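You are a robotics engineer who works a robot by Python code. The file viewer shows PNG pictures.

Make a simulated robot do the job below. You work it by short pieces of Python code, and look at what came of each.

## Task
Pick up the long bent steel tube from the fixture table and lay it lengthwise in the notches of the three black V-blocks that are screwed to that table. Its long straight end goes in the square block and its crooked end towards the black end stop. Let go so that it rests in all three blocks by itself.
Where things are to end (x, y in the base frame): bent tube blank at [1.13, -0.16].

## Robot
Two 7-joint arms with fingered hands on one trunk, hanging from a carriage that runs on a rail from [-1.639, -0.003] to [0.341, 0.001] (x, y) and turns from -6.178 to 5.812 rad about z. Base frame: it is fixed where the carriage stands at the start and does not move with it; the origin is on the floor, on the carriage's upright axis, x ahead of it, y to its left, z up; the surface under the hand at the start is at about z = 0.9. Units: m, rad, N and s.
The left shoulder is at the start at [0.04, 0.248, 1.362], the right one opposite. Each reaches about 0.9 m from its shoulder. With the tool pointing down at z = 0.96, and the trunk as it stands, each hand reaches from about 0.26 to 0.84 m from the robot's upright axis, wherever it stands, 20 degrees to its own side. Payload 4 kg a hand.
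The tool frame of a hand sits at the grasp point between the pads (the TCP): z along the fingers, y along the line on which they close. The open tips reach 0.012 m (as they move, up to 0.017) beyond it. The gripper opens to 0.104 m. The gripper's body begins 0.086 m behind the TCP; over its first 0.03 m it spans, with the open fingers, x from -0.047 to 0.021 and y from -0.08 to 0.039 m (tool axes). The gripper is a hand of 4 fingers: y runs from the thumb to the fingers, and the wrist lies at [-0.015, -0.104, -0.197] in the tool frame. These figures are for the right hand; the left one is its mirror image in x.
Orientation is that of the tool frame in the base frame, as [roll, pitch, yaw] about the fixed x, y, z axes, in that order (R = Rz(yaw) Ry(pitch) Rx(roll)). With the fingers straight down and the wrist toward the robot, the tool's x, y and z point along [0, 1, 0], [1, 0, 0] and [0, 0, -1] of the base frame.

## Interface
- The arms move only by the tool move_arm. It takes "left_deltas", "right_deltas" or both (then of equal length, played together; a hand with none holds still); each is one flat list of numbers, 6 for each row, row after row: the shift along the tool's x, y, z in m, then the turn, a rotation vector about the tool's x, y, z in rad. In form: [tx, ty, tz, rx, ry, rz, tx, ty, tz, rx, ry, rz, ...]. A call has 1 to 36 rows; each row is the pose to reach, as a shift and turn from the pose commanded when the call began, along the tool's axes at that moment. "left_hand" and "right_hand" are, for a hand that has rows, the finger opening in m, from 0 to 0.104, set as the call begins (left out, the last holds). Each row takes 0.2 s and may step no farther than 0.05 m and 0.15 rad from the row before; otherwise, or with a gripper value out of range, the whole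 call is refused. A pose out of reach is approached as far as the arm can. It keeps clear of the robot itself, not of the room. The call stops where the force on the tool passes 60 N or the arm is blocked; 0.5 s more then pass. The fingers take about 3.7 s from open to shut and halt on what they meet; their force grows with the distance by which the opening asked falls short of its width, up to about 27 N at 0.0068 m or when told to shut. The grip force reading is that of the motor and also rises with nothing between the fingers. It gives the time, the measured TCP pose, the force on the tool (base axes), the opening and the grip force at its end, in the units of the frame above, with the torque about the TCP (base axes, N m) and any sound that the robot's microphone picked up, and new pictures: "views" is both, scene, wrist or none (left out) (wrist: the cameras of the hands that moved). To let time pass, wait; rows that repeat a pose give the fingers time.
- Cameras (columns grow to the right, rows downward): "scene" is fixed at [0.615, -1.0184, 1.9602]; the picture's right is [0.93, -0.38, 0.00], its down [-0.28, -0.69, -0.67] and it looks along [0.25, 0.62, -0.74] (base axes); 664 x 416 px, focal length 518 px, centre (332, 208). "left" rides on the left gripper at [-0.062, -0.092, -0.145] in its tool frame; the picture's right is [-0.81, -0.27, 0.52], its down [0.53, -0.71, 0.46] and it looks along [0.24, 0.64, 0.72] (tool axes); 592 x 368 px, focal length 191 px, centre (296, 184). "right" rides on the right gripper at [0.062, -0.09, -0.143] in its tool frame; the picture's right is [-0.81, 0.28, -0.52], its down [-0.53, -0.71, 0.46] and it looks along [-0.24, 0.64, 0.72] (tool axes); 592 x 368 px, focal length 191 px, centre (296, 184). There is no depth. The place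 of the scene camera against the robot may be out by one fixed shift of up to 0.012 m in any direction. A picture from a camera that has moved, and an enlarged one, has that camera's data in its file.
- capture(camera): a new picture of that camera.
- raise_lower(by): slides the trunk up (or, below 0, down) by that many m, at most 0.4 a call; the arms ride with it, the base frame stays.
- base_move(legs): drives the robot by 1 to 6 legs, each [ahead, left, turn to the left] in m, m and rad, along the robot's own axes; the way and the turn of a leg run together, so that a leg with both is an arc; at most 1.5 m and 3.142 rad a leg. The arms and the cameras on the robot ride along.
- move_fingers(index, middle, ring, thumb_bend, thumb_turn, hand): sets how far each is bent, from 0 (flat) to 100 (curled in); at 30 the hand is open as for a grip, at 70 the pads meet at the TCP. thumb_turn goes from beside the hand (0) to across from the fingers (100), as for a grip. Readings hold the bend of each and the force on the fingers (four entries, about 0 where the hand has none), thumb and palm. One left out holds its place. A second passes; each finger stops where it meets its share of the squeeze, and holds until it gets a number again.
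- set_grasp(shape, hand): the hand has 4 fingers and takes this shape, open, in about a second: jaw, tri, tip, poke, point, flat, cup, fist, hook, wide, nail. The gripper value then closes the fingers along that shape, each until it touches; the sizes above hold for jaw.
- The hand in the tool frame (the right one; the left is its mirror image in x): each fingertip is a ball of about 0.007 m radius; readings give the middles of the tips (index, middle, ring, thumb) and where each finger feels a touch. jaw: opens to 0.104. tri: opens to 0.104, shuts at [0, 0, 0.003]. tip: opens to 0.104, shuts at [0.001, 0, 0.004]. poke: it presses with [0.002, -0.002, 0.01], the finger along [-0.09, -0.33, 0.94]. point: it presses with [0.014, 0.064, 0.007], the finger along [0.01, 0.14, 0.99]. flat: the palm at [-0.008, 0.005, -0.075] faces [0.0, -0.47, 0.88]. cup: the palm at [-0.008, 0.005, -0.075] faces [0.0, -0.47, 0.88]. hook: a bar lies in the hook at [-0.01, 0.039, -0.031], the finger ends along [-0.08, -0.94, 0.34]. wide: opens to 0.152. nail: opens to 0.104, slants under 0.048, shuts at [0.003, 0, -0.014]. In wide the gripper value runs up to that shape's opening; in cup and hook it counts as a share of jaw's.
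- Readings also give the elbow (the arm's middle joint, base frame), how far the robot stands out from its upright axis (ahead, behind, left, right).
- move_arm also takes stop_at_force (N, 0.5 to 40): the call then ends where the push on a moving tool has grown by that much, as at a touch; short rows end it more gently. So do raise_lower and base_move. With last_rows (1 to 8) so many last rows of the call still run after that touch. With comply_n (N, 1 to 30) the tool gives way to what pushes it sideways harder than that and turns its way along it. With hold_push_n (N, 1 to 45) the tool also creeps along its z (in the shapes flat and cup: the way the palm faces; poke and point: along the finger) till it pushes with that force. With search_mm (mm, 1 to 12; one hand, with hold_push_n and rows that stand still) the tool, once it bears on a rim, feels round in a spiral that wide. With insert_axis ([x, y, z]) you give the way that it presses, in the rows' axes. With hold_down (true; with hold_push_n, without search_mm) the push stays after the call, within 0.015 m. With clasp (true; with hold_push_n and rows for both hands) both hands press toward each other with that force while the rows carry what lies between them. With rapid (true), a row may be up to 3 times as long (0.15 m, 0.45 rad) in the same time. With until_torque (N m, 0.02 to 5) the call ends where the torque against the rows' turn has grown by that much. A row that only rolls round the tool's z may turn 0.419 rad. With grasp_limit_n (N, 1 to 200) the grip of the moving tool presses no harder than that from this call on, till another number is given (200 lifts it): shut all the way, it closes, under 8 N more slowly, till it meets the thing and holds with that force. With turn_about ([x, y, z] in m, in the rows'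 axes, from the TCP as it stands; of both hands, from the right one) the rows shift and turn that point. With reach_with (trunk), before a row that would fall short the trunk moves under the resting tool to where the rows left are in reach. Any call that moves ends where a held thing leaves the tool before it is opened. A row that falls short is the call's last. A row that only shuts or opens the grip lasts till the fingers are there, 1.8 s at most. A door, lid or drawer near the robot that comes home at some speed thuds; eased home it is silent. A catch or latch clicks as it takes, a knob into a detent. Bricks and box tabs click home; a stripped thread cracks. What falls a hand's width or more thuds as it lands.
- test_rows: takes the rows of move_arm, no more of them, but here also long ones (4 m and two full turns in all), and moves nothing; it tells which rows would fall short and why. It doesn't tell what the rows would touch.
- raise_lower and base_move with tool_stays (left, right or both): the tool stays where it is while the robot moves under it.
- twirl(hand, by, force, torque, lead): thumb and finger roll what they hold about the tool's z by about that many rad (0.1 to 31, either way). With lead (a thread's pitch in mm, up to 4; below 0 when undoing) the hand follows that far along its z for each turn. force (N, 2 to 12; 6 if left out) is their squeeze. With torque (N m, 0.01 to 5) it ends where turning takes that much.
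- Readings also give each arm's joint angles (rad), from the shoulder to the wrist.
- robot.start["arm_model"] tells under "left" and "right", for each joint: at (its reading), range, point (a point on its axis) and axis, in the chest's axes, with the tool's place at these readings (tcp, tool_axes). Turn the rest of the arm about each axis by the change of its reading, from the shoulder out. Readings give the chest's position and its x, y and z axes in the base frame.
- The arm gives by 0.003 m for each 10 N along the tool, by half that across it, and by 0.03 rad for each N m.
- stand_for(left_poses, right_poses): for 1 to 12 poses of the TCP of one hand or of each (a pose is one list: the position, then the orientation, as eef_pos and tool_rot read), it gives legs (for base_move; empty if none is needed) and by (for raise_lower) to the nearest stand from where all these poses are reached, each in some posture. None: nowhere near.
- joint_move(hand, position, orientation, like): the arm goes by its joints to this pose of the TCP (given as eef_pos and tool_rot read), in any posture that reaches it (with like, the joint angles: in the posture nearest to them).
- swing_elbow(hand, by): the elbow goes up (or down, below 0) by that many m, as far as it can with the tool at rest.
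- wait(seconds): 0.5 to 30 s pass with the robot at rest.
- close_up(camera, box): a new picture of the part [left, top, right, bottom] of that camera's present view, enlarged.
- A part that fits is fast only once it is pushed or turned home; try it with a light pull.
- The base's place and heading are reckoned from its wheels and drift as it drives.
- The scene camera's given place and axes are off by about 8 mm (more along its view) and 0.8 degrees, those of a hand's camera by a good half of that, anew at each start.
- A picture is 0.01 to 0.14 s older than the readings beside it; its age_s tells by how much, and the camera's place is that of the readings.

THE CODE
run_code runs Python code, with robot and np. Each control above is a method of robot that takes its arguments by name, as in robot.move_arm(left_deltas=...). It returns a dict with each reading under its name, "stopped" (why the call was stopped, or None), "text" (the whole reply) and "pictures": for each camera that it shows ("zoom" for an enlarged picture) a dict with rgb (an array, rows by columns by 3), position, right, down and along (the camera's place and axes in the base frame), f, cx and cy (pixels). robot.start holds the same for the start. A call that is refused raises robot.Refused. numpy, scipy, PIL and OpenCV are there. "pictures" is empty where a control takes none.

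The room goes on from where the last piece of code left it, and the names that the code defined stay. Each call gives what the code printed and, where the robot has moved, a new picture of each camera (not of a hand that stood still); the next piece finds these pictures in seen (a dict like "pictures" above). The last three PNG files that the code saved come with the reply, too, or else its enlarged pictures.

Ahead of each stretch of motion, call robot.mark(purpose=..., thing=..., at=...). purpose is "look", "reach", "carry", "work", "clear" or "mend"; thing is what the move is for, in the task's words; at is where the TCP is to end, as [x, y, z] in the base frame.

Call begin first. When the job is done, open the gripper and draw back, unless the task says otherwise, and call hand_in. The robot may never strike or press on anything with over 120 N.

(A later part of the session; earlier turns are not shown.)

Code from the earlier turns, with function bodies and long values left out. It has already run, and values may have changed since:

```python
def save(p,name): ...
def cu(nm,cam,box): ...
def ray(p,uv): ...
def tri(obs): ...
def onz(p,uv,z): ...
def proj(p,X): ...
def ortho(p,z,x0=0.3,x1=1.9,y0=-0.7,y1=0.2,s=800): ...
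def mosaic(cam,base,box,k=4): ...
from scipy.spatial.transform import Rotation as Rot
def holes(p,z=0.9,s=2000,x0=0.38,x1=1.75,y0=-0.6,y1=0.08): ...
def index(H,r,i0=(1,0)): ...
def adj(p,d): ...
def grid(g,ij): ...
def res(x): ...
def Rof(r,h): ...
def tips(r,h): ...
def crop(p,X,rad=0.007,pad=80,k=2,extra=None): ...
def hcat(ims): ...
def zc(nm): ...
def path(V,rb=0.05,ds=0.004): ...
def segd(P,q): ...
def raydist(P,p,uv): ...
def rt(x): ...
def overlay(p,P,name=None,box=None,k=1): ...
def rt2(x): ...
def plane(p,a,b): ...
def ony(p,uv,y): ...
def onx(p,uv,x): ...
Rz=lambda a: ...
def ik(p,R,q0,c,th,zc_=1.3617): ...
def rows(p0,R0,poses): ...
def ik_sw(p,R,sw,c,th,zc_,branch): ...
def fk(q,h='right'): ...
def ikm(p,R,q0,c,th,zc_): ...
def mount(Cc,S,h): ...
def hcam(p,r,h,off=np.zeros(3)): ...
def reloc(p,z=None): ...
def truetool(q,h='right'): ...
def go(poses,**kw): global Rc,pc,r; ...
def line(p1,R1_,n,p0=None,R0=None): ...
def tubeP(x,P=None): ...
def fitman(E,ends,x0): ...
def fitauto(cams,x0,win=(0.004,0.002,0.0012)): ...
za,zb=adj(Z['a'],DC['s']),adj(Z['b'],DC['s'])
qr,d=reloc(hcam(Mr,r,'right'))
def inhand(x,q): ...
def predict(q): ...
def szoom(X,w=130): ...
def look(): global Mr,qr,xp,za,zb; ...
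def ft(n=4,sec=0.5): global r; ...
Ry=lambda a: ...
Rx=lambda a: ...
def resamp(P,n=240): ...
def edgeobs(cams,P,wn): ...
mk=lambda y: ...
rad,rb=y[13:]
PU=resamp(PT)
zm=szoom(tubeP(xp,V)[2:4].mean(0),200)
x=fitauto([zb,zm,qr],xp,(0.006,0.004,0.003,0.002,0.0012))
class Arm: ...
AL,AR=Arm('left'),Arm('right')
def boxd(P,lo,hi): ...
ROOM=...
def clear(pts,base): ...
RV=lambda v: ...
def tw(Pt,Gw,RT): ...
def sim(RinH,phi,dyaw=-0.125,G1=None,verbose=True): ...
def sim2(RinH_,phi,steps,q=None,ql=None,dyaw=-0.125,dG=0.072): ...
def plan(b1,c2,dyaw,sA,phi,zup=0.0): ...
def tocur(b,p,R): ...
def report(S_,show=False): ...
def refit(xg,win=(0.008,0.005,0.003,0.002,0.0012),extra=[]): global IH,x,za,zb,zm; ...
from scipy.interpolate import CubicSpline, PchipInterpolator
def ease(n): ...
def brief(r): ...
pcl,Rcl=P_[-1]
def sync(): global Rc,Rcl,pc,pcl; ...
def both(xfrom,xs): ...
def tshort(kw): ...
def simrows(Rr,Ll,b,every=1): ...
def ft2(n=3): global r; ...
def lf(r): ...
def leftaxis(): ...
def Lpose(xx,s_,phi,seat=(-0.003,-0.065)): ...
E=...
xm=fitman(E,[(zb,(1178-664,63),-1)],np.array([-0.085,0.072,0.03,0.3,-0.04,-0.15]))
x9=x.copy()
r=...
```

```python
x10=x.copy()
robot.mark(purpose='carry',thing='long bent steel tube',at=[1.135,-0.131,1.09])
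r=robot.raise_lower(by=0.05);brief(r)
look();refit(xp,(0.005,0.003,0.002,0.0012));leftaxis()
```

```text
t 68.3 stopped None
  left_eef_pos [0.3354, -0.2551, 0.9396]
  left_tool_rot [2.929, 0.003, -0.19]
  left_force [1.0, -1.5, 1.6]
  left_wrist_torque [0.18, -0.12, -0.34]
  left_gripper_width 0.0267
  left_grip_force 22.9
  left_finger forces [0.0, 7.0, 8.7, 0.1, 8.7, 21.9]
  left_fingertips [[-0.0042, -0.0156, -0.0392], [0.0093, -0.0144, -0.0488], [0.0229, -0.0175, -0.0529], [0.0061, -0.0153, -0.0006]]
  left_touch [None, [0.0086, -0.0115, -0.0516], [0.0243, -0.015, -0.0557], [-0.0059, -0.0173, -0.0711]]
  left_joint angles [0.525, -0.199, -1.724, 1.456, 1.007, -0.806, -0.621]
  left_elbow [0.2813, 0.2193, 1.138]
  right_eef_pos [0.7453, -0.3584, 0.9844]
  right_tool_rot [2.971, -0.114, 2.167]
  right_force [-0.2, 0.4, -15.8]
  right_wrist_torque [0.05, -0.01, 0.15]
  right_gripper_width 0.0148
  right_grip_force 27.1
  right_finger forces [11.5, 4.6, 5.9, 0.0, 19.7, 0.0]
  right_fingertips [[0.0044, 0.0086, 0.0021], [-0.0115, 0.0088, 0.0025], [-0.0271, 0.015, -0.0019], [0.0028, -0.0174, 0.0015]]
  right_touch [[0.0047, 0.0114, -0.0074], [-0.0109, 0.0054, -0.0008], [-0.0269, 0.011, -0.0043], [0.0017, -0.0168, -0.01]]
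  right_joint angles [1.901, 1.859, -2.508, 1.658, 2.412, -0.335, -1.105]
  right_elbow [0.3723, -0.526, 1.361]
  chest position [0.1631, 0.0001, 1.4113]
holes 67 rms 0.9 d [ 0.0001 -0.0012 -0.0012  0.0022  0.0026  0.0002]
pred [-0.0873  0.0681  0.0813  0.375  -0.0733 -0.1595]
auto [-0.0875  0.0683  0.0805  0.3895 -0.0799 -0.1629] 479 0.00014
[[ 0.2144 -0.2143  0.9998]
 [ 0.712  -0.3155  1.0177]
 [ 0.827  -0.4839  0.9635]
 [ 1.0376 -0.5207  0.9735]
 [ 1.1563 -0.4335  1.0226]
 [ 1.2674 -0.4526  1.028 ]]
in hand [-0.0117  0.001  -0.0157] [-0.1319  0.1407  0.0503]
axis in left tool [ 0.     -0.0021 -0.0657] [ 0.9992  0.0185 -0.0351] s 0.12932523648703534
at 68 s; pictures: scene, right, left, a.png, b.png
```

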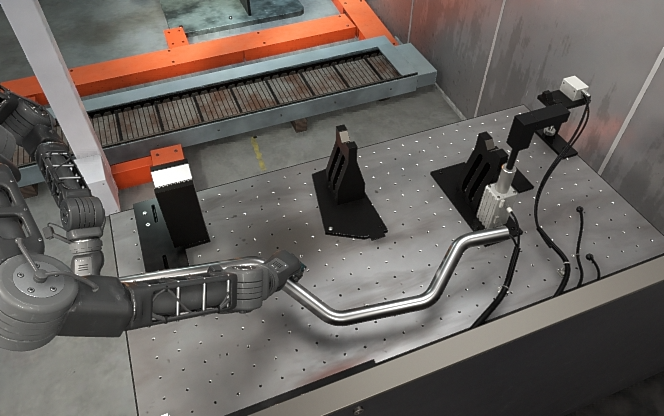

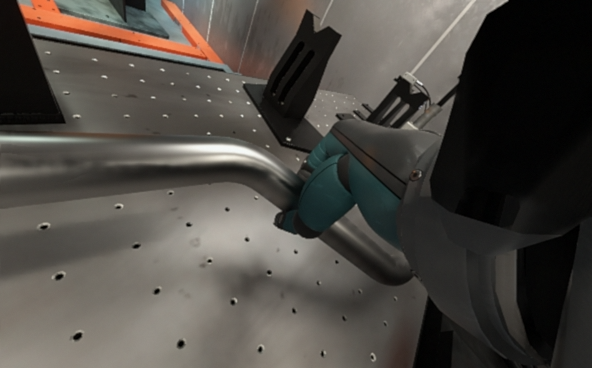

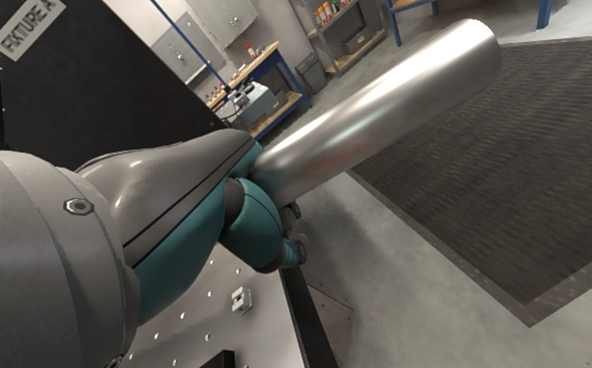

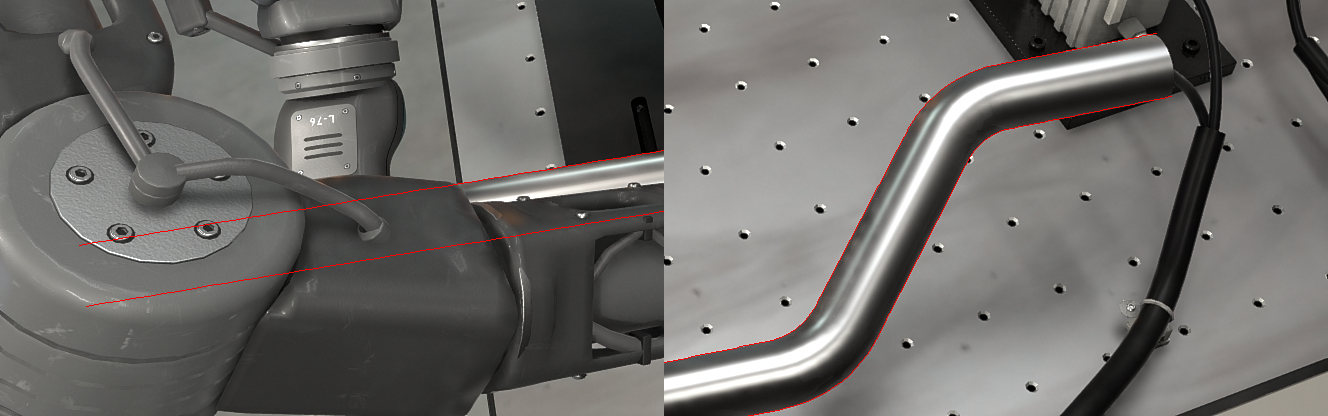

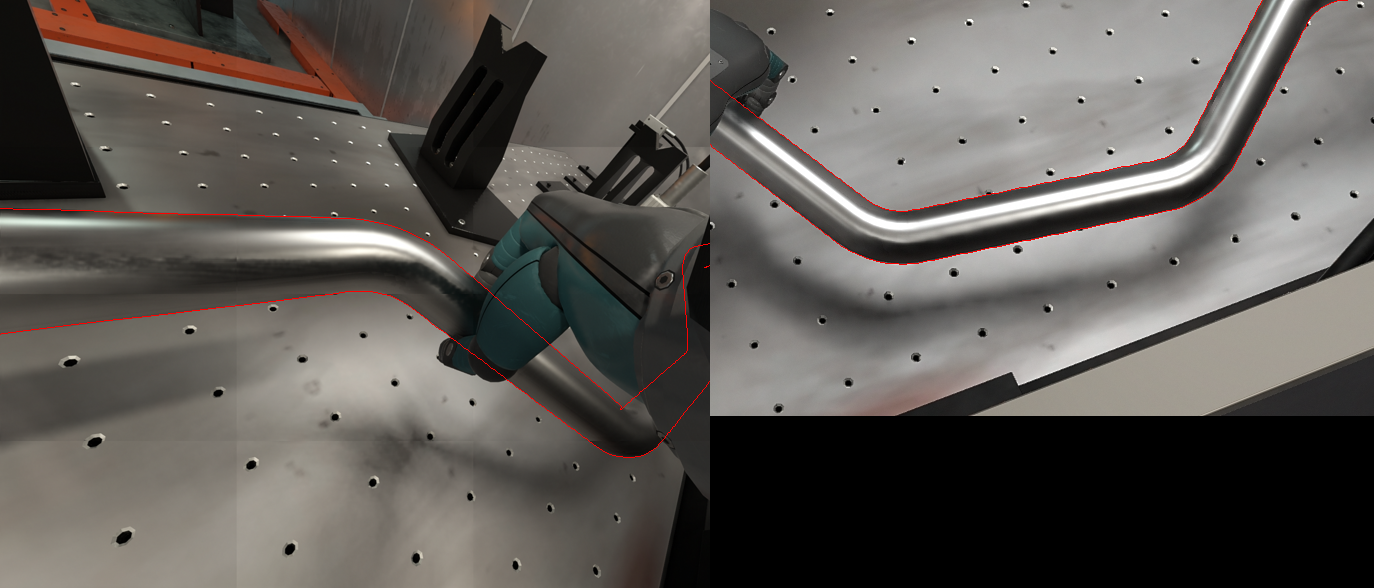

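```python
sync();x11=x.copy();b2=(0.1631,0.4166,1.4113)
def X(dx,dy,dz,roll,yaw,pitch=0): return np.r_[dx,dy,dz,Rot.from_matrix(Rz(yaw)@Ry(pitch)@Rx(roll)).as_rotvec()]
ROOM2=ROOM+[([1.325,-0.30,0.9],[1.37,-0.195,1.11]),([1.29,-0.48,0.9],[1.35,-0.35,1.01]),([1.595,-0.175,0.9],[1.72,-0.09,1.105]),([1.668,-0.16,0.9],[1.73,-0.09,1.14])]
FIST=np.array([[0.006,-0.015,0.008],[0.006,-0.055,-0.03],[0.047,-0.08,-0.09],[-0.02,-0.08,-0.09],[0.035,0,-0.012],[0.035,0.04,-0.04],[-0.075,-0.105,-0.13]])
def simall(xs,Rr,Ll,b,every=3):
    q=np.array(r['right_joint angles']);ql=np.array(r['left_joint angles']);mx=0
    for i,(xx,a,c) in enumerate(zip(xs,Rr,Ll)):
        qo=q;q,e,pts=AR.ik(*a,q,b,it=5);ql,el,pl=AL.ik(*c,ql,b,it=5);mx=max(mx,np.abs(q-qo).max())
        tr=lambda P:(P-[b[0],0,b[2]])@Rz(b[1]);W=tubeP(xx,PU)
        if i%every==every-1:print(q.round(2),pts[3].round(2),'L',ql.round(2),np.round(clear(pl,b),3),'cam %.3f fist %.3f tube %.3f tube-trunk %.3f'%(boxd(tr(c[0]+c[1]@[-0.062,-0.092,-0.145]),[-.09,-.15,-.17],[.10,.15,.4])-0.03,min(boxd(FIST@c[1].T+c[0],*bx).min() for bx in ROOM2),min(boxd(W,*bx).min() for bx in ROOM2)-rad,boxd(tr(W),[-.09,-.15,-.17],[.10,.15,.4]).min()-rad))
    print('max joint step',round(mx,3))
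def traj(K,n,wrot=0.15):
    K=np.array(K);d=np.r_[0,np.cumsum(np.linalg.norm(np.diff(K*[1,1,1,wrot,wrot,0.4],axis=0),axis=1))];return PchipInterpolator(d/d[-1],K)(ease(n))
K=[x11,X(-0.095,0.08,0.18,0.28,-0.14,-0.02),X(-0.095,0.125,0.25,0.12,-0.02),X(-0.085,0.165,0.265,0.03,0.07),X(0.02,0.235,0.268,0,0.07),X(0.13,0.285,0.268,0,0.02)]
xs=traj(K,48);kw,Rr,Ll=both(x11,xs);simall(xs,Rr,Ll,b2)
print(tshort(both(x11,xs[1::2])[0]))
```

```text
[ 1.75  1.85 -2.36  1.7   2.39 -0.32 -1.05] [ 0.37 -0.53  1.38] L [ 0.53 -0.19 -1.71  1.5   1.   -0.83 -0.59] [0.009 0.114] cam 0.136 fist 0.056 tube 0.022 tube-trunk 0.219
[ 1.63  1.86 -2.22  1.74  2.29 -0.34 -0.93] [ 0.37 -0.53  1.39] L [ 0.53 -0.19 -1.69  1.54  0.99 -0.85 -0.56] [0.01  0.117] cam 0.119 fist 0.069 tube 0.034 tube-trunk 0.201
[ 1.51  1.88 -2.07  1.8   2.15 -0.36 -0.78] [ 0.36 -0.53  1.4 ] L [ 0.54 -0.18 -1.67  1.6   0.98 -0.88 -0.52] [0.012 0.123] cam 0.099 fist 0.088 tube 0.051 tube-trunk 0.179
[ 1.42  1.91 -1.92  1.86  2.   -0.42 -0.62] [ 0.35 -0.53  1.41] L [ 0.54 -0.17 -1.65  1.67  0.98 -0.9  -0.48] [0.014 0.134] cam 0.075 fist 0.113 tube 0.072 tube-trunk 0.153
[ 1.36  1.93 -1.78  1.92  1.86 -0.5  -0.46] [ 0.35 -0.53  1.42] L [ 0.54 -0.17 -1.62  1.74  0.97 -0.91 -0.43] [0.015 0.147] cam 0.049 fist 0.142 tube 0.060 tube-trunk 0.125
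[ 1.34  1.93 -1.65  1.99  1.73 -0.64 -0.32] [ 0.35 -0.53  1.43] L [ 0.52 -0.16 -1.59  1.82  0.92 -0.91 -0.34] [0.01  0.168] cam 0.021 fist 0.165 tube 0.031 tube-trunk 0.097
[ 1.33  1.9  -1.54  2.04  1.62 -0.77 -0.23] [ 0.36 -0.53  1.43] L [ 0.47 -0.14 -1.57  1.89  0.82 -0.87 -0.26] [-0.007  0.185] cam 0.006 fist 0.179 tube 0.027 tube-trunk 0.084
[ 1.33  1.8  -1.48  2.07  1.52 -0.88 -0.16] [ 0.39 -0.52  1.42] L [ 0.41 -0.11 -1.56  1.92  0.72 -0.8  -0.22] [-0.015  0.192] cam 0.007 fist 0.182 tube 0.065 tube-trunk 0.089
[ 1.34  1.67 -1.45  2.    1.46 -0.93 -0.08] [ 0.43 -0.51  1.42] L [ 0.48 -0.04 -1.51  1.94  0.86 -0.76 -0.29] [0.022 0.169] cam 0.009 fist 0.151 tube 0.062 tube-trunk 0.076
[ 1.35  1.5  -1.43  1.84  1.43 -0.98 -0.08] [ 0.48 -0.48  1.4 ] L [ 0.57 -0.01 -1.44  1.89  1.06 -0.73 -0.41] [0.039 0.132] cam 0.015 fist 0.108 tube 0.061 tube-trunk 0.072
[ 1.37  1.36 -1.43  1.69  1.44 -1.   -0.11] [ 0.51 -0.46  1.4 ] L [ 0.63  0.01 -1.39  1.83  1.23 -0.73 -0.54] [0.043 0.106] cam 0.048 fist 0.073 tube 0.062 tube-trunk 0.069
[ 1.38  1.25 -1.42  1.55  1.44 -1.01 -0.13] [ 0.54 -0.43  1.39] L [ 0.66  0.02 -1.34  1.76  1.37 -0.76 -0.66] [0.046 0.092] cam 0.082 fist 0.051 tube 0.056 tube-trunk 0.065
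[ 1.39  1.17 -1.42  1.43  1.44 -1.02 -0.16] [ 0.56 -0.41  1.39] L [ 0.69  0.02 -1.29  1.7   1.47 -0.8  -0.76] [0.048 0.089] cam 0.112 fist 0.042 tube 0.054 tube-trunk 0.066
[ 1.4   1.1  -1.42  1.33  1.44 -1.03 -0.18] [ 0.57 -0.39  1.39] L [ 0.7   0.02 -1.25  1.65  1.55 -0.84 -0.84] [0.048 0.092] cam 0.137 fist 0.023 tube 0.054 tube-trunk 0.074
[ 1.4   1.05 -1.41  1.25  1.45 -1.03 -0.2 ] [ 0.58 -0.38  1.38] L [ 0.72  0.01 -1.22  1.6   1.6  -0.88 -0.89] [0.048 0.096] cam 0.155 fist 0.012 tube 0.054 tube-trunk 0.084
[ 1.41  1.   -1.41  1.18  1.45 -1.03 -0.22] [ 0.59 -0.36  1.38] L [ 0.73  0.   -1.2   1.56  1.64 -0.91 -0.94] [0.048 0.101] cam 0.171 fist 0.006 tube 0.049 tube-trunk 0.094
max joint step 0.057
["left hand would fall short: row 11, 12 (row 11: the arm would meet the robot's body; short by 0.012 m and 0.07 rad; another posture of the arm reaches the last pose; with reach_with the robot looks for a place from which the rows are in reach)"]
at 68 s; pictures: scene
```

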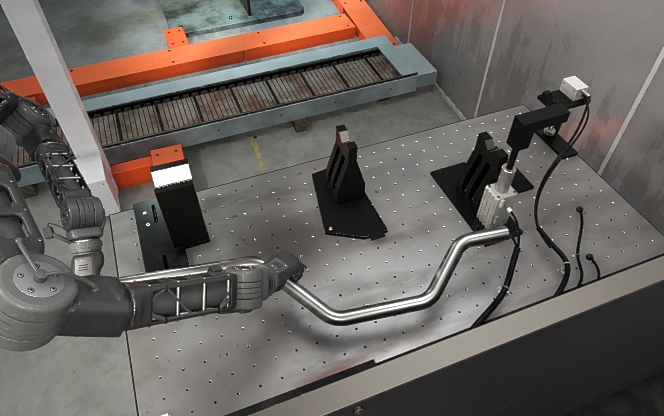

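```python
K=[x11,X(-0.098,0.10,0.165,0.27,-0.15,-0.02),X(-0.098,0.165,0.22,0.12,-0.08),X(-0.07,0.215,0.24,0.03,-0.01),X(0.02,0.255,0.28,0,0.02),X(0.13,0.2985,0.298,0,0.0)]
xs=traj(K,48);kw,Rr,Ll=both(x11,xs);simall(xs,Rr,Ll,b2)
print(tshort(both(x11,xs[1::2])[0]))
```

```text
[ 1.74  1.84 -2.36  1.7   2.38 -0.31 -1.04] [ 0.37 -0.53  1.38] L [ 0.53 -0.18 -1.71  1.5   1.   -0.83 -0.6 ] [0.01  0.114] cam 0.137 fist 0.055 tube 0.021 tube-trunk 0.219
[ 1.6   1.85 -2.21  1.75  2.27 -0.31 -0.91] [ 0.37 -0.53  1.39] L [ 0.53 -0.17 -1.69  1.56  1.   -0.84 -0.57] [0.013 0.117] cam 0.123 fist 0.068 tube 0.032 tube-trunk 0.202
[ 1.46  1.86 -2.05  1.82  2.11 -0.32 -0.72] [ 0.37 -0.53  1.4 ] L [ 0.54 -0.14 -1.68  1.62  1.   -0.86 -0.54] [0.018 0.123] cam 0.105 fist 0.085 tube 0.047 tube-trunk 0.181
[ 1.34  1.88 -1.88  1.89  1.9  -0.36 -0.5 ] [ 0.36 -0.53  1.42] L [ 0.55 -0.11 -1.65  1.71  1.   -0.87 -0.51] [0.023 0.131] cam 0.085 fist 0.106 tube 0.065 tube-trunk 0.156
[ 1.27  1.89 -1.75  1.97  1.69 -0.43 -0.26] [ 0.36 -0.53  1.43] L [ 0.55 -0.07 -1.62  1.79  1.02 -0.87 -0.49] [0.03  0.139] cam 0.065 fist 0.130 tube 0.049 tube-trunk 0.128
[ 1.26  1.87 -1.64  2.05  1.5  -0.57 -0.05] [ 0.37 -0.53  1.43] L [ 0.55 -0.   -1.58  1.9   1.03 -0.86 -0.46] [0.034 0.152] cam 0.046 fist 0.156 tube 0.032 tube-trunk 0.098
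[ 1.28  1.81 -1.56  2.11  1.37 -0.71  0.09] [ 0.39 -0.52  1.42] L [ 0.52  0.07 -1.55  2.    1.02 -0.82 -0.44] [0.033 0.163] cam 0.035 fist 0.163 tube 0.030 tube-trunk 0.077
[ 1.3   1.67 -1.51  2.08  1.31 -0.85  0.14] [ 0.43 -0.51  1.41] L [ 0.51  0.12 -1.51  2.02  1.05 -0.76 -0.47] [0.047 0.157] cam 0.035 fist 0.152 tube 0.044 tube-trunk 0.068
[ 1.33  1.55 -1.47  1.98  1.33 -0.94  0.12] [ 0.46 -0.49  1.41] L [ 0.55  0.13 -1.45  2.01  1.14 -0.75 -0.5 ] [0.057 0.143] cam 0.025 fist 0.127 tube 0.046 tube-trunk 0.053
[ 1.37  1.43 -1.43  1.83  1.36 -1.01  0.05] [ 0.5  -0.47  1.4 ] L [ 0.61  0.11 -1.38  1.96  1.26 -0.77 -0.56] [0.056 0.128] cam 0.038 fist 0.097 tube 0.060 tube-trunk 0.039
[ 1.4   1.32 -1.42  1.69  1.38 -1.05  0.  ] [ 0.53 -0.45  1.4 ] L [ 0.66  0.1  -1.32  1.89  1.38 -0.8  -0.63] [0.057 0.12 ] cam 0.069 fist 0.076 tube 0.069 tube-trunk 0.030
[ 1.42  1.22 -1.41  1.55  1.4  -1.07 -0.04] [ 0.55 -0.42  1.39] L [ 0.7   0.09 -1.27  1.82  1.48 -0.84 -0.71] [0.057 0.119] cam 0.100 fist 0.061 tube 0.076 tube-trunk 0.029
[ 1.43  1.14 -1.4   1.44  1.41 -1.08 -0.08] [ 0.56 -0.4   1.39] L [ 0.72  0.07 -1.23  1.76  1.55 -0.88 -0.77] [0.056 0.123] cam 0.127 fist 0.048 tube 0.073 tube-trunk 0.043
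[ 1.44  1.07 -1.4   1.34  1.42 -1.09 -0.12] [ 0.57 -0.38  1.39] L [ 0.74  0.06 -1.2   1.7   1.6  -0.91 -0.82] [0.056 0.129] cam 0.149 fist 0.036 tube 0.065 tube-trunk 0.059
[ 1.45  1.02 -1.4   1.26  1.42 -1.09 -0.14] [ 0.58 -0.37  1.39] L [ 0.75  0.05 -1.17  1.66  1.64 -0.94 -0.86] [0.055 0.134] cam 0.165 fist 0.032 tube 0.060 tube-trunk 0.074
[ 1.46  0.98 -1.4   1.19  1.43 -1.09 -0.17] [ 0.59 -0.36  1.39] L [ 0.77  0.04 -1.15  1.61  1.67 -0.97 -0.9 ] [0.055 0.138] cam 0.180 fist 0.032 tube 0.057 tube-trunk 0.087
max joint step 0.08
['every row is in reach']
at 68 s; pictures: scene
```

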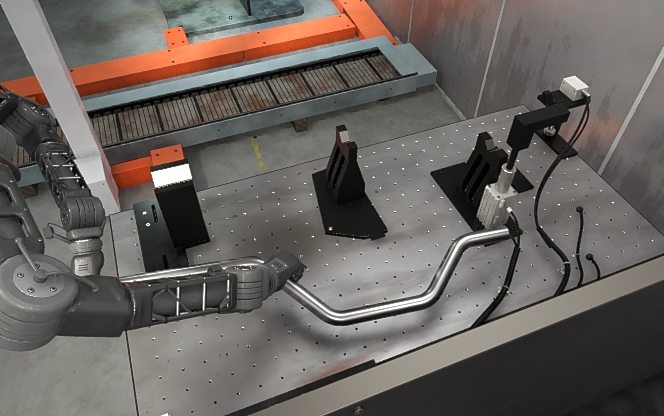

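```python
xs=traj(K[:4],32);kw,Rr,Ll=both(x11,xs);tt=tshort(kw);print(tt)
if tt==['every row is in reach']:
    r=robot.move_arm(**kw);brief(r)
    look();refit(xp,(0.006,0.004,0.002,0.0012));leftaxis()
```

```text
['every row is in reach']
t 75.1 stopped None
  left_eef_pos [0.3372, -0.1943, 1.1059]
  left_tool_rot [2.564, 0.04, -0.043]
  left_force [4.1, -0.8, 1.4]
  left_wrist_torque [0.15, -0.04, -0.39]
  left_gripper_width 0.0267
  left_grip_force 22.7
  left_finger forces [0.1, 7.0, 8.4, 0.0, 7.6, 21.6]
  left_fingertips [[-0.0042, -0.0156, -0.0392], [0.0093, -0.0144, -0.0488], [0.0229, -0.0175, -0.0529], [0.0061, -0.0153, -0.0006]]
  left_touch [None, [0.0089, -0.0103, -0.052], [0.0242, -0.0147, -0.0567], [-0.0058, -0.018, -0.0707]]
  left_joint angles [0.431, 0.124, -1.438, 2.026, 1.058, -0.824, -0.539]
  left_elbow [0.2284, 0.3078, 1.1192]
  right_eef_pos [0.7614, -0.2189, 1.1404]
  right_tool_rot [-3.022, 0.123, 2.323]
  right_force [-2.9, 0.6, -15.8]
  right_wrist_torque [0.05, 0.07, 0.13]
  right_gripper_width 0.0151
  right_grip_force 26.9
  right_finger forces [12.2, 4.5, 7.3, 0.0, 20.1, 0.0]
  right_fingertips [[0.0035, 0.0091, 0.0024], [-0.0099, 0.0093, 0.0035], [-0.0271, 0.015, -0.0019], [0.0027, -0.0158, 0.0016]]
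  right_touch [[0.0051, 0.011, -0.0067], [-0.0105, 0.0076, -0.0007], [-0.0282, 0.0116, -0.0038], [0.0021, -0.0168, -0.0102]]
  right_joint angles [1.353, 1.635, -1.536, 2.056, 1.302, -0.892, 0.141]
  right_elbow [0.445, -0.505, 1.4103]
  chest position [0.1634, -0.0003, 1.4111]
holes 80 rms 0.84 d [ 0.0004 -0.0018 -0.0012  0.0023  0.0023 -0.0024]
pred [-0.0685  0.2138  0.2391  0.0238 -0.0002 -0.0124]
auto [-0.0687  0.2141  0.2396  0.0218  0.0038 -0.0101] 509 0.00014
[[ 0.2149 -0.153   1.1614]
 [ 0.7225 -0.1727  1.1591]
 [ 0.8607 -0.332   1.1551]
 [ 1.0748 -0.334   1.1543]
 [ 1.1799 -0.2196  1.1564]
 [ 1.2927 -0.2204  1.156 ]]
in hand [-0.0114  0.001  -0.0163] [-0.1278  0.1417  0.0476]
axis in left tool [ 0.     -0.0015 -0.0654] [ 0.9994  0.0157 -0.0321] s 0.12867070243189518
at 75 s; pictures: scene, right, left, a.png, b.png
```

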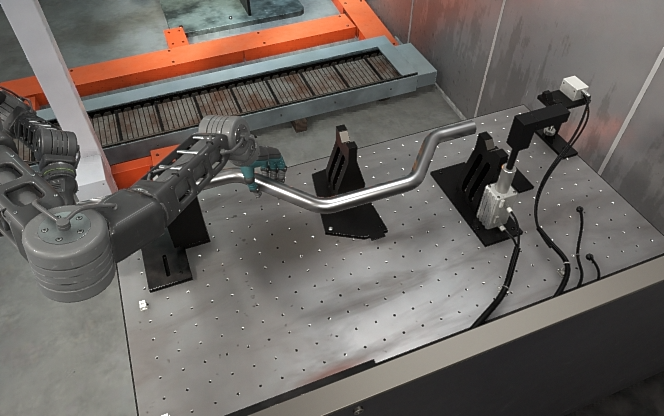

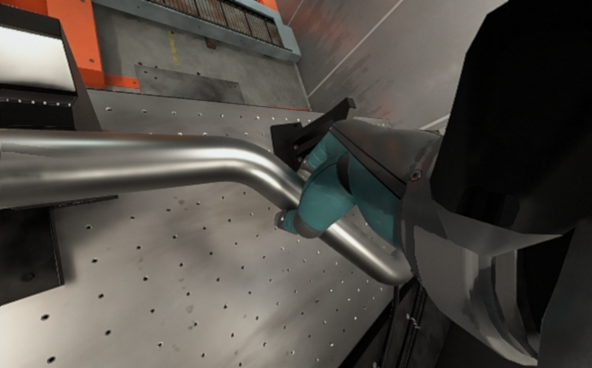

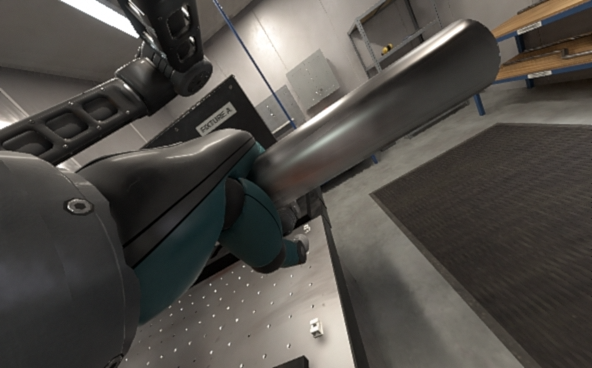

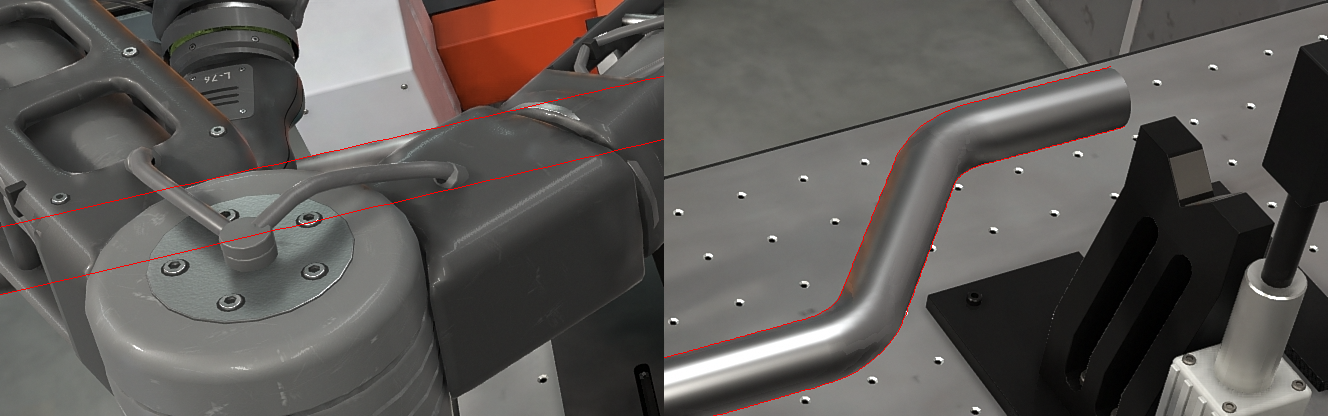

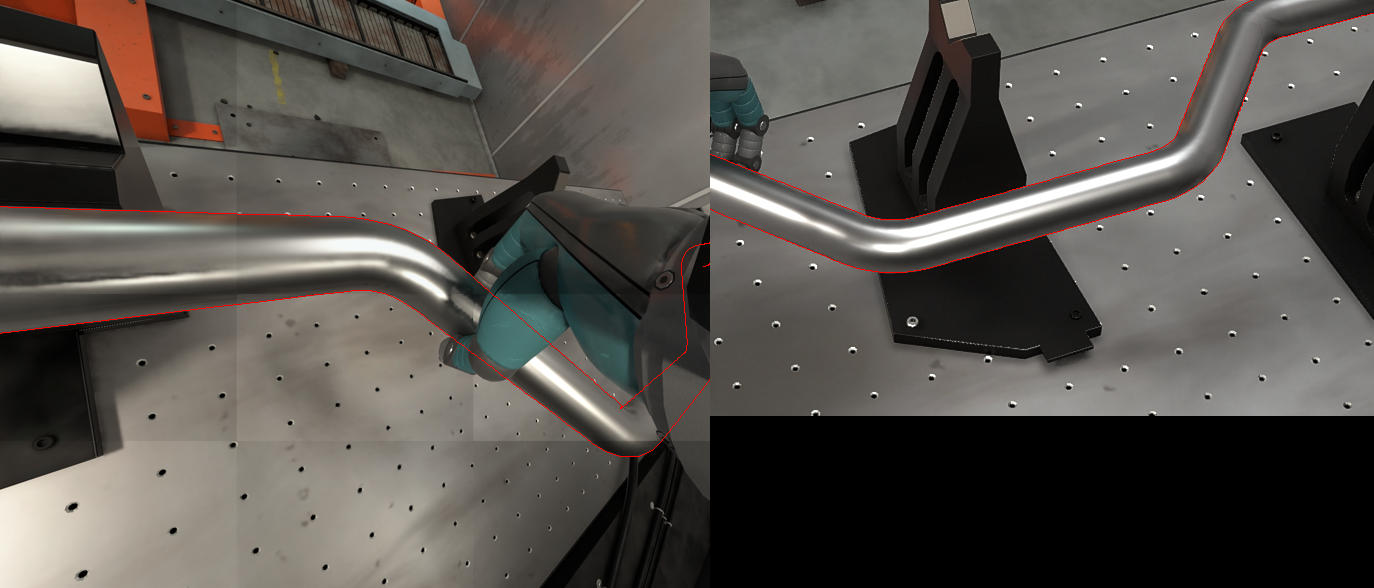

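```python
sync();x12=x.copy()
xs=traj([x12,K[4],X(0.138,0.2985,0.298,0,0)],22);kw,Rr,Ll=both(x12,xs)
Ll=[(p+[0.001*min(1,(i+1)/8),0,0],R) for i,(p,R) in enumerate(Ll)];kw['left_deltas']=rows(pcl,Rcl,Ll)
simall(xs,Rr,Ll,b2,4);tt=tshort(kw);print(tt)
if tt==['every row is in reach']:
    r=robot.move_arm(**kw);brief(r)
    look();refit(xp,(0.006,0.004,0.002,0.0012));leftaxis();print(tips(r,'left'))
```

```text
[ 1.37  1.58 -1.51  1.99  1.33 -0.93  0.11] [ 0.46 -0.5   1.41] L [ 0.46  0.11 -1.4   2.01  1.1  -0.83 -0.54] [0.052 0.145] cam 0.025 fist 0.131 tube 0.042 tube-trunk 0.055
[ 1.41  1.45 -1.48  1.86  1.36 -1.    0.06] [ 0.49 -0.47  1.4 ] L [ 0.51  0.09 -1.33  1.97  1.19 -0.86 -0.58] [0.051 0.131] cam 0.033 fist 0.103 tube 0.058 tube-trunk 0.041
[ 1.44  1.27 -1.46  1.63  1.4  -1.05 -0.02] [ 0.53 -0.44  1.4 ] L [ 0.6   0.07 -1.23  1.86  1.36 -0.91 -0.68] [0.051 0.12 ] cam 0.083 fist 0.070 tube 0.072 tube-trunk 0.028
[ 1.47  1.1  -1.45  1.37  1.43 -1.07 -0.11] [ 0.57 -0.39  1.4 ] L [ 0.67  0.03 -1.15  1.72  1.51 -0.98 -0.8 ] [0.049 0.127] cam 0.141 fist 0.038 tube 0.066 tube-trunk 0.054
[ 1.48  0.99 -1.44  1.19  1.45 -1.08 -0.17] [ 0.59 -0.36  1.4 ] L [ 0.71  0.   -1.1   1.62  1.58 -1.03 -0.88] [0.048 0.136] cam 0.177 fist 0.031 tube 0.055 tube-trunk 0.085
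max joint step 0.067
['every row is in reach']
t 80.0 stopped None
  left_eef_pos [0.5431, -0.1137, 1.1605]
  left_tool_rot [2.541, 0.027, -0.029]
  left_force [-1.2, -0.1, 1.7]
  left_wrist_torque [0.12, -0.24, -0.33]
  left_gripper_width 0.0267
  left_grip_force 22.5
  left_finger forces [0.1, 6.9, 8.3, 0.0, 8.8, 21.2]
  left_fingertips [[-0.0042, -0.0156, -0.0392], [0.0093, -0.0144, -0.0488], [0.0229, -0.0175, -0.0529], [0.0057, -0.0163, -0.0001]]
  left_touch [None, [0.0092, -0.011, -0.0519], [0.0247, -0.0154, -0.0559], [-0.007, -0.0187, -0.0705]]
  left_joint angles [0.712, 0.009, -1.084, 1.602, 1.597, -1.037, -0.908]
  left_elbow [0.3183, 0.3076, 1.1717]
  right_eef_pos [0.9655, -0.1357, 1.1984]
  right_tool_rot [-3.007, 0.137, 2.34]
  right_force [0.7, -0.3, -15.6]
  right_wrist_torque [0.04, 0.15, 0.09]
  right_gripper_width 0.0116
  right_grip_force 26.3
  right_finger forces [18.9, 6.6, 7.2, 0.0, 23.9, 0.0]
  right_fingertips [[0.0039, 0.0092, 0.0029], [-0.0094, 0.0074, 0.0037], [-0.0271, 0.015, -0.0019], [0.0026, -0.0174, 0.0017]]
  right_touch [[0.004, 0.0144, -0.0123], [-0.0098, 0.006, -0.0012], [-0.027, 0.0109, -0.0036], [0.0022, -0.0185, -0.01]]
  right_joint angles [1.496, 0.965, -1.45, 1.154, 1.466, -1.079, -0.194]
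  right_elbow [0.594, -0.3553, 1.3983]
  chest position [0.163, -0.0004, 1.4108]
holes 69 rms 0.57 d [-0.0001 -0.0027 -0.0006  0.0017  0.0009 -0.002 ]
pred [0.1352 0.2969 0.2985 0.0008 0.0036 0.0053]
auto [ 0.1351  0.2961  0.2976 -0.0057 -0.005  -0.0112] 475 0.00015
[[ 0.4188 -0.0704  1.2125]
 [ 0.9264 -0.0906  1.2152]
 [ 1.0644 -0.2502  1.2168]
 [ 1.2785 -0.2523  1.2178]
 [ 1.3837 -0.1381  1.2177]
 [ 1.4965 -0.139   1.2183]]
in hand [-0.0117  0.0005 -0.0154] [-0.1287  0.1323  0.0649]
axis in left tool [ 0.     -0.0027 -0.0645] [ 0.9994  0.027  -0.0204] s 0.1294488239216474
[[ 0.5406 -0.0786  1.1841]
 [ 0.5544 -0.0746  1.1924]
 [ 0.5682 -0.0701  1.1936]
 [ 0.5489 -0.1004  1.1512]]
at 80 s; pictures: scene, right, left, a.png, b.png
```

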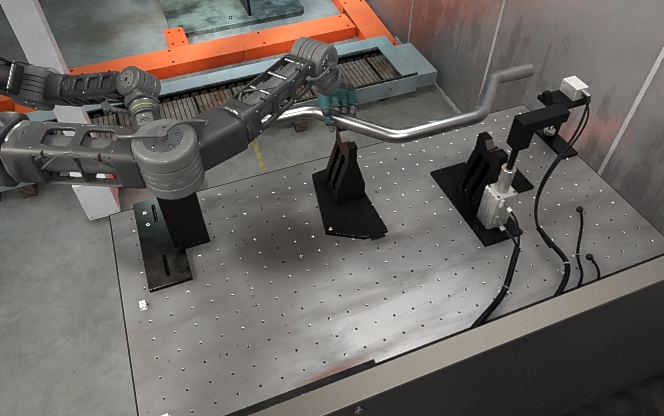

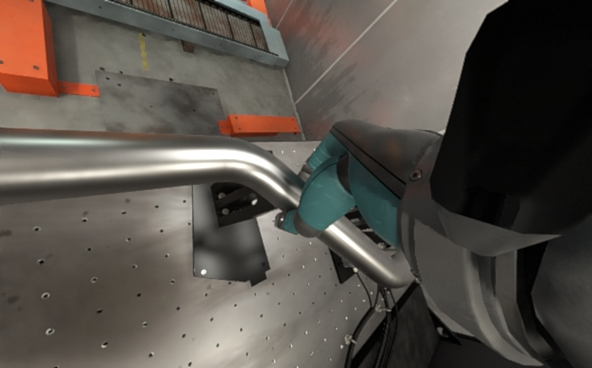

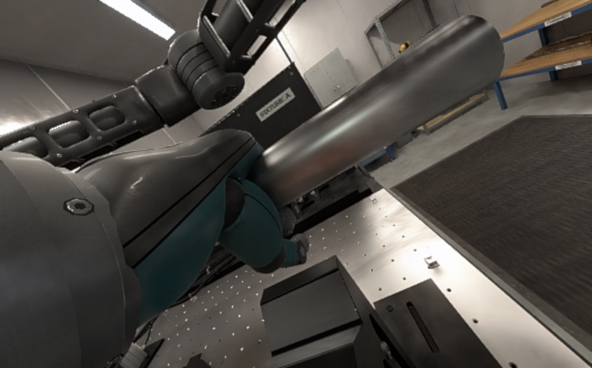

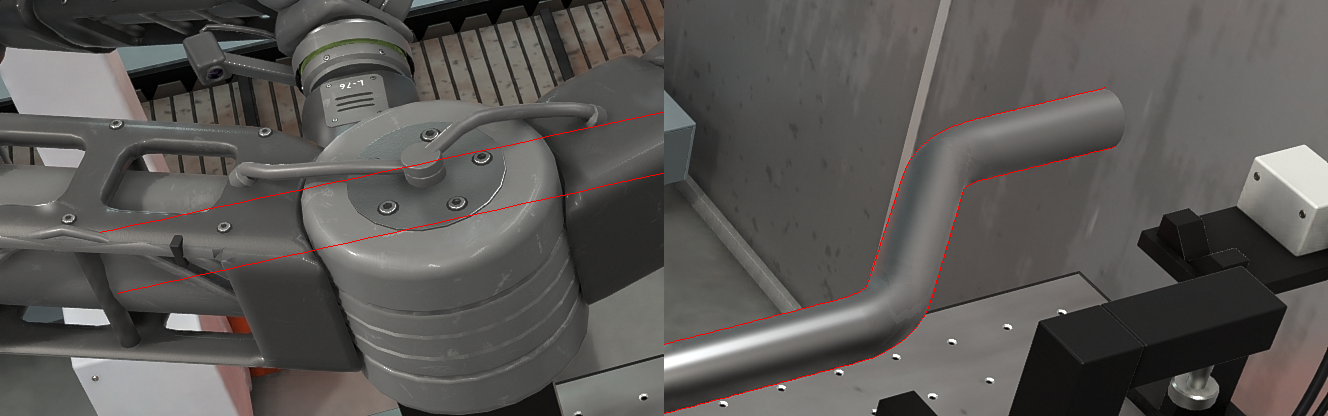

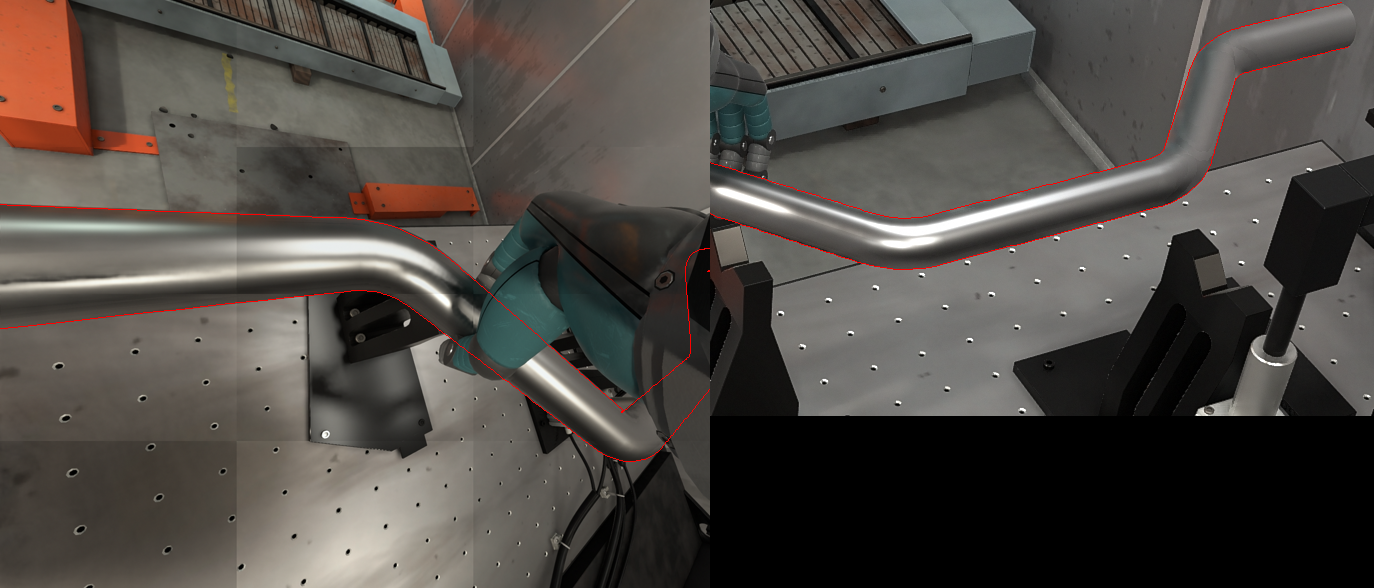

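```python
x13=x.copy()
r=robot.base_move(legs=[[0.163*np.cos(0.415),-0.163*np.sin(0.415),0.0]]);brief(r)
look();refit(xp,(0.006,0.004,0.002,0.0012));leftaxis();print(truetool(qr)[0]-r['right_eef_pos'])
```

```text
t 81.7 stopped None
  left_eef_pos [0.7057, -0.1121, 1.1612]
  left_tool_rot [2.542, 0.031, -0.027]
  left_force [0.7, -0.9, 1.7]
  left_wrist_torque [0.13, -0.24, -0.36]
  left_gripper_width 0.0267
  left_grip_force 23.1
  left_finger forces [0.0, 7.1, 8.2, 0.0, 9.0, 21.8]
  left_fingertips [[-0.0042, -0.0156, -0.0392], [0.0093, -0.0144, -0.0488], [0.0229, -0.0175, -0.0529], [0.0057, -0.0163, -0.0001]]
  left_touch [None, [0.009, -0.0111, -0.0522], [0.0241, -0.0146, -0.0565], [-0.0056, -0.0186, -0.0717]]
  left_joint angles [0.712, 0.009, -1.084, 1.6, 1.6, -1.038, -0.906]
  left_elbow [0.4748, 0.3107, 1.1747]
  right_eef_pos [1.1277, -0.1338, 1.1989]
  right_tool_rot [-3.013, 0.135, 2.335]
  right_force [0.0, 0.9, -15.9]
  right_wrist_torque [0.05, 0.14, 0.08]
  right_gripper_width 0.0116
  right_grip_force 27.4
  right_finger forces [18.6, 6.6, 7.4, 0.0, 24.0, 0.1]
  right_fingertips [[0.0039, 0.0092, 0.0029], [-0.0094, 0.0074, 0.0037], [-0.0271, 0.015, -0.0019], [0.0026, -0.0174, 0.0017]]
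  right_touch [[0.0042, 0.0139, -0.0126], [-0.0108, 0.0064, -0.001], [-0.0274, 0.0113, -0.004], [0.002, -0.018, -0.0099]]
  right_joint angles [1.492, 0.969, -1.45, 1.159, 1.464, -1.072, -0.185]
  right_elbow [0.757, -0.356, 1.3989]
  chest position [0.3253, 0.0006, 1.4106]
holes 52 rms 0.72 d [-0.0004 -0.0024 -0.0007  0.0019  0.0029 -0.0018]
pred [ 0.2966  0.2982  0.2977  0.0001 -0.0059 -0.0152]
auto [ 0.2964  0.2981  0.2982  0.0015 -0.0025 -0.0069] 437 0.00017
[[ 0.5797 -0.0708  1.215 ]
 [ 1.0874 -0.0888  1.2162]
 [ 1.2261 -0.2478  1.2164]
 [ 1.4402 -0.249   1.2169]
 [ 1.545  -0.1343  1.2173]
 [ 1.6578 -0.1347  1.2176]]
in hand [-0.0116  0.0002 -0.0158] [-0.1277  0.135   0.0563]
axis in left tool [ 0.     -0.0007 -0.0649] [ 0.9994  0.0258 -0.0229] s 0.13120640944087297
[-0.0018 -0.0053  0.0009]
at 82 s; pictures: scene, right, left, a.png, b.png
```

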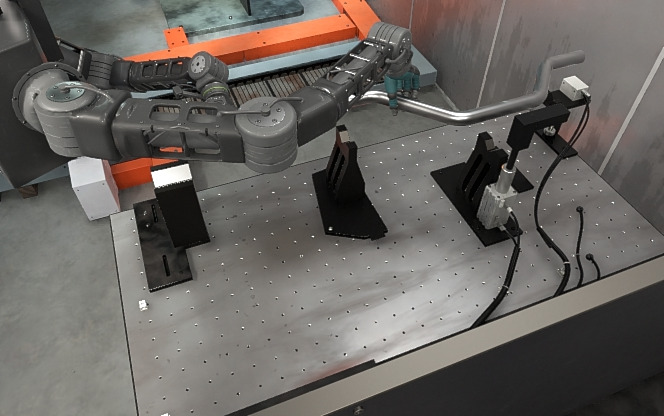

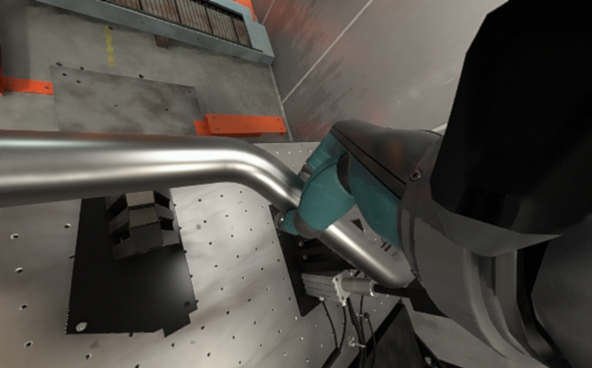

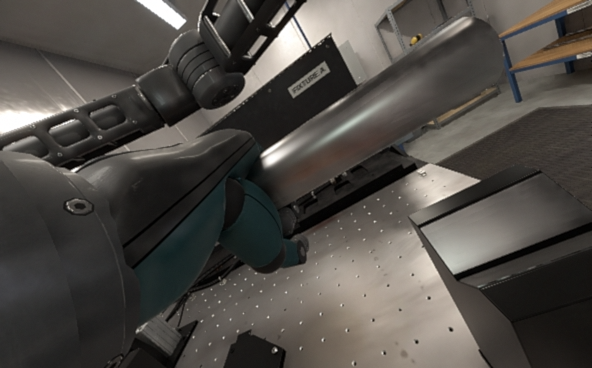

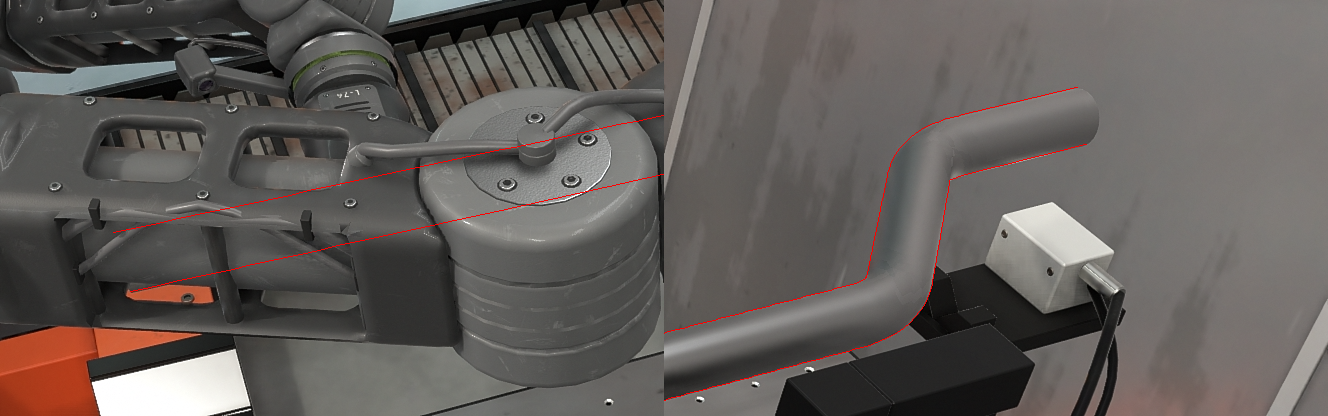

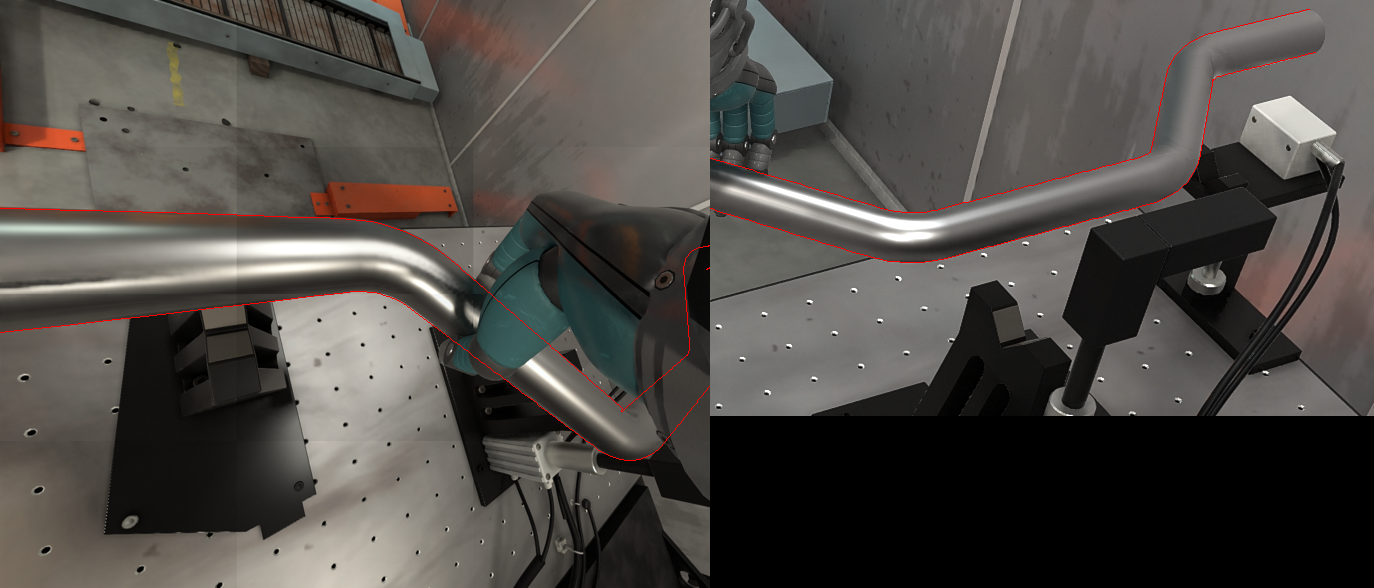

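```python
sync();x14=x.copy();b3=(0.3253,0.4166,1.4106)
xs=[x14+(X(0.301,0.2985,0.201,0,0)-x14)*u for u in ease(13)];kw,Rr,Ll=both(x14,xs);simall(xs,Rr,Ll,b3,13);tt=tshort(kw);print(tt)
if tt==['every row is in reach']:
    r=robot.move_arm(**kw);brief(r)
    look();refit(xp,(0.006,0.004,0.002,0.0012));leftaxis()
```

```text
[ 1.35  0.91 -1.48  1.06  1.47 -0.9  -0.23] [ 0.76 -0.34  1.36] L [ 0.6  -0.01 -1.12  1.42  1.63 -1.   -1.16] [0.042 0.11 ] cam 0.212 fist 0.069 tube -0.013 tube-trunk 0.146
max joint step 0.022
['every row is in reach']
t 84.7 stopped None
  left_eef_pos [0.7097, -0.1156, 1.0644]
  left_tool_rot [2.542, 0.031, -0.027]
  left_force [-0.1, 0.0, 2.3]
  left_wrist_torque [0.22, -0.2, -0.22]
  left_gripper_width 0.0267
  left_grip_force 21.7
  left_finger forces [0.0, 7.3, 8.8, 0.0, 6.9, 20.2]
  left_fingertips [[-0.0042, -0.0156, -0.0392], [0.0093, -0.0144, -0.0488], [0.0229, -0.0175, -0.0529], [0.0059, -0.0146, 0.0]]
  left_touch [None, [0.0092, -0.0114, -0.0522], [0.0239, -0.0154, -0.0563], [-0.0062, -0.0174, -0.071]]
  left_joint angles [0.597, -0.014, -1.11, 1.412, 1.621, -1.016, -1.164]
  left_elbow [0.4524, 0.2941, 1.1501]
  right_eef_pos [1.1325, -0.132, 1.0996]
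  right_tool_rot [-3.005, 0.13, 2.339]
  right_force [1.0, 1.1, -15.7]
  right_wrist_torque [-0.03, 0.11, 0.05]
  right_gripper_width 0.011
  right_grip_force 26.8
  right_finger forces [18.1, 7.4, 6.1, 0.0, 23.4, 0.0]
  right_fingertips [[0.0071, 0.0076, 0.0041], [-0.0097, 0.0073, 0.003], [-0.0271, 0.015, -0.0019], [0.0027, -0.0171, 0.0024]]
  right_touch [[0.0088, 0.0131, -0.014], [-0.0101, 0.0058, -0.0018], [-0.0274, 0.0108, -0.005], [0.0015, -0.0171, -0.0111]]
  right_joint angles [1.325, 0.913, -1.443, 1.063, 1.456, -0.913, -0.23]
  right_elbow [0.7612, -0.339, 1.3632]
  chest position [0.3258, 0.0006, 1.4106]
holes 44 rms 0.84 d [-0.0014 -0.0036  0.0004  0.0017  0.0015 -0.0012]
pred [ 0.3005  0.2989  0.2001 -0.0007  0.0053 -0.0033]
auto [ 0.3011  0.2992  0.2002  0.0169 -0.0035  0.0016] 469 0.00017
[[ 0.5839 -0.0744  1.1176]
 [ 1.0918 -0.0881  1.1191]
 [ 1.2318 -0.2459  1.1169]
 [ 1.4459 -0.2453  1.1176]
 [ 1.5496 -0.1298  1.12  ]
 [ 1.6625 -0.1292  1.1204]]
in hand [-0.0119  0.0009 -0.016 ] [-0.1463  0.1419  0.0522]
axis in left tool [ 0.     -0.0019 -0.065 ] [ 0.9994  0.0192 -0.028 ] s 0.1309972464076007
at 85 s; pictures: scene, right, left, a.png, b.png
```

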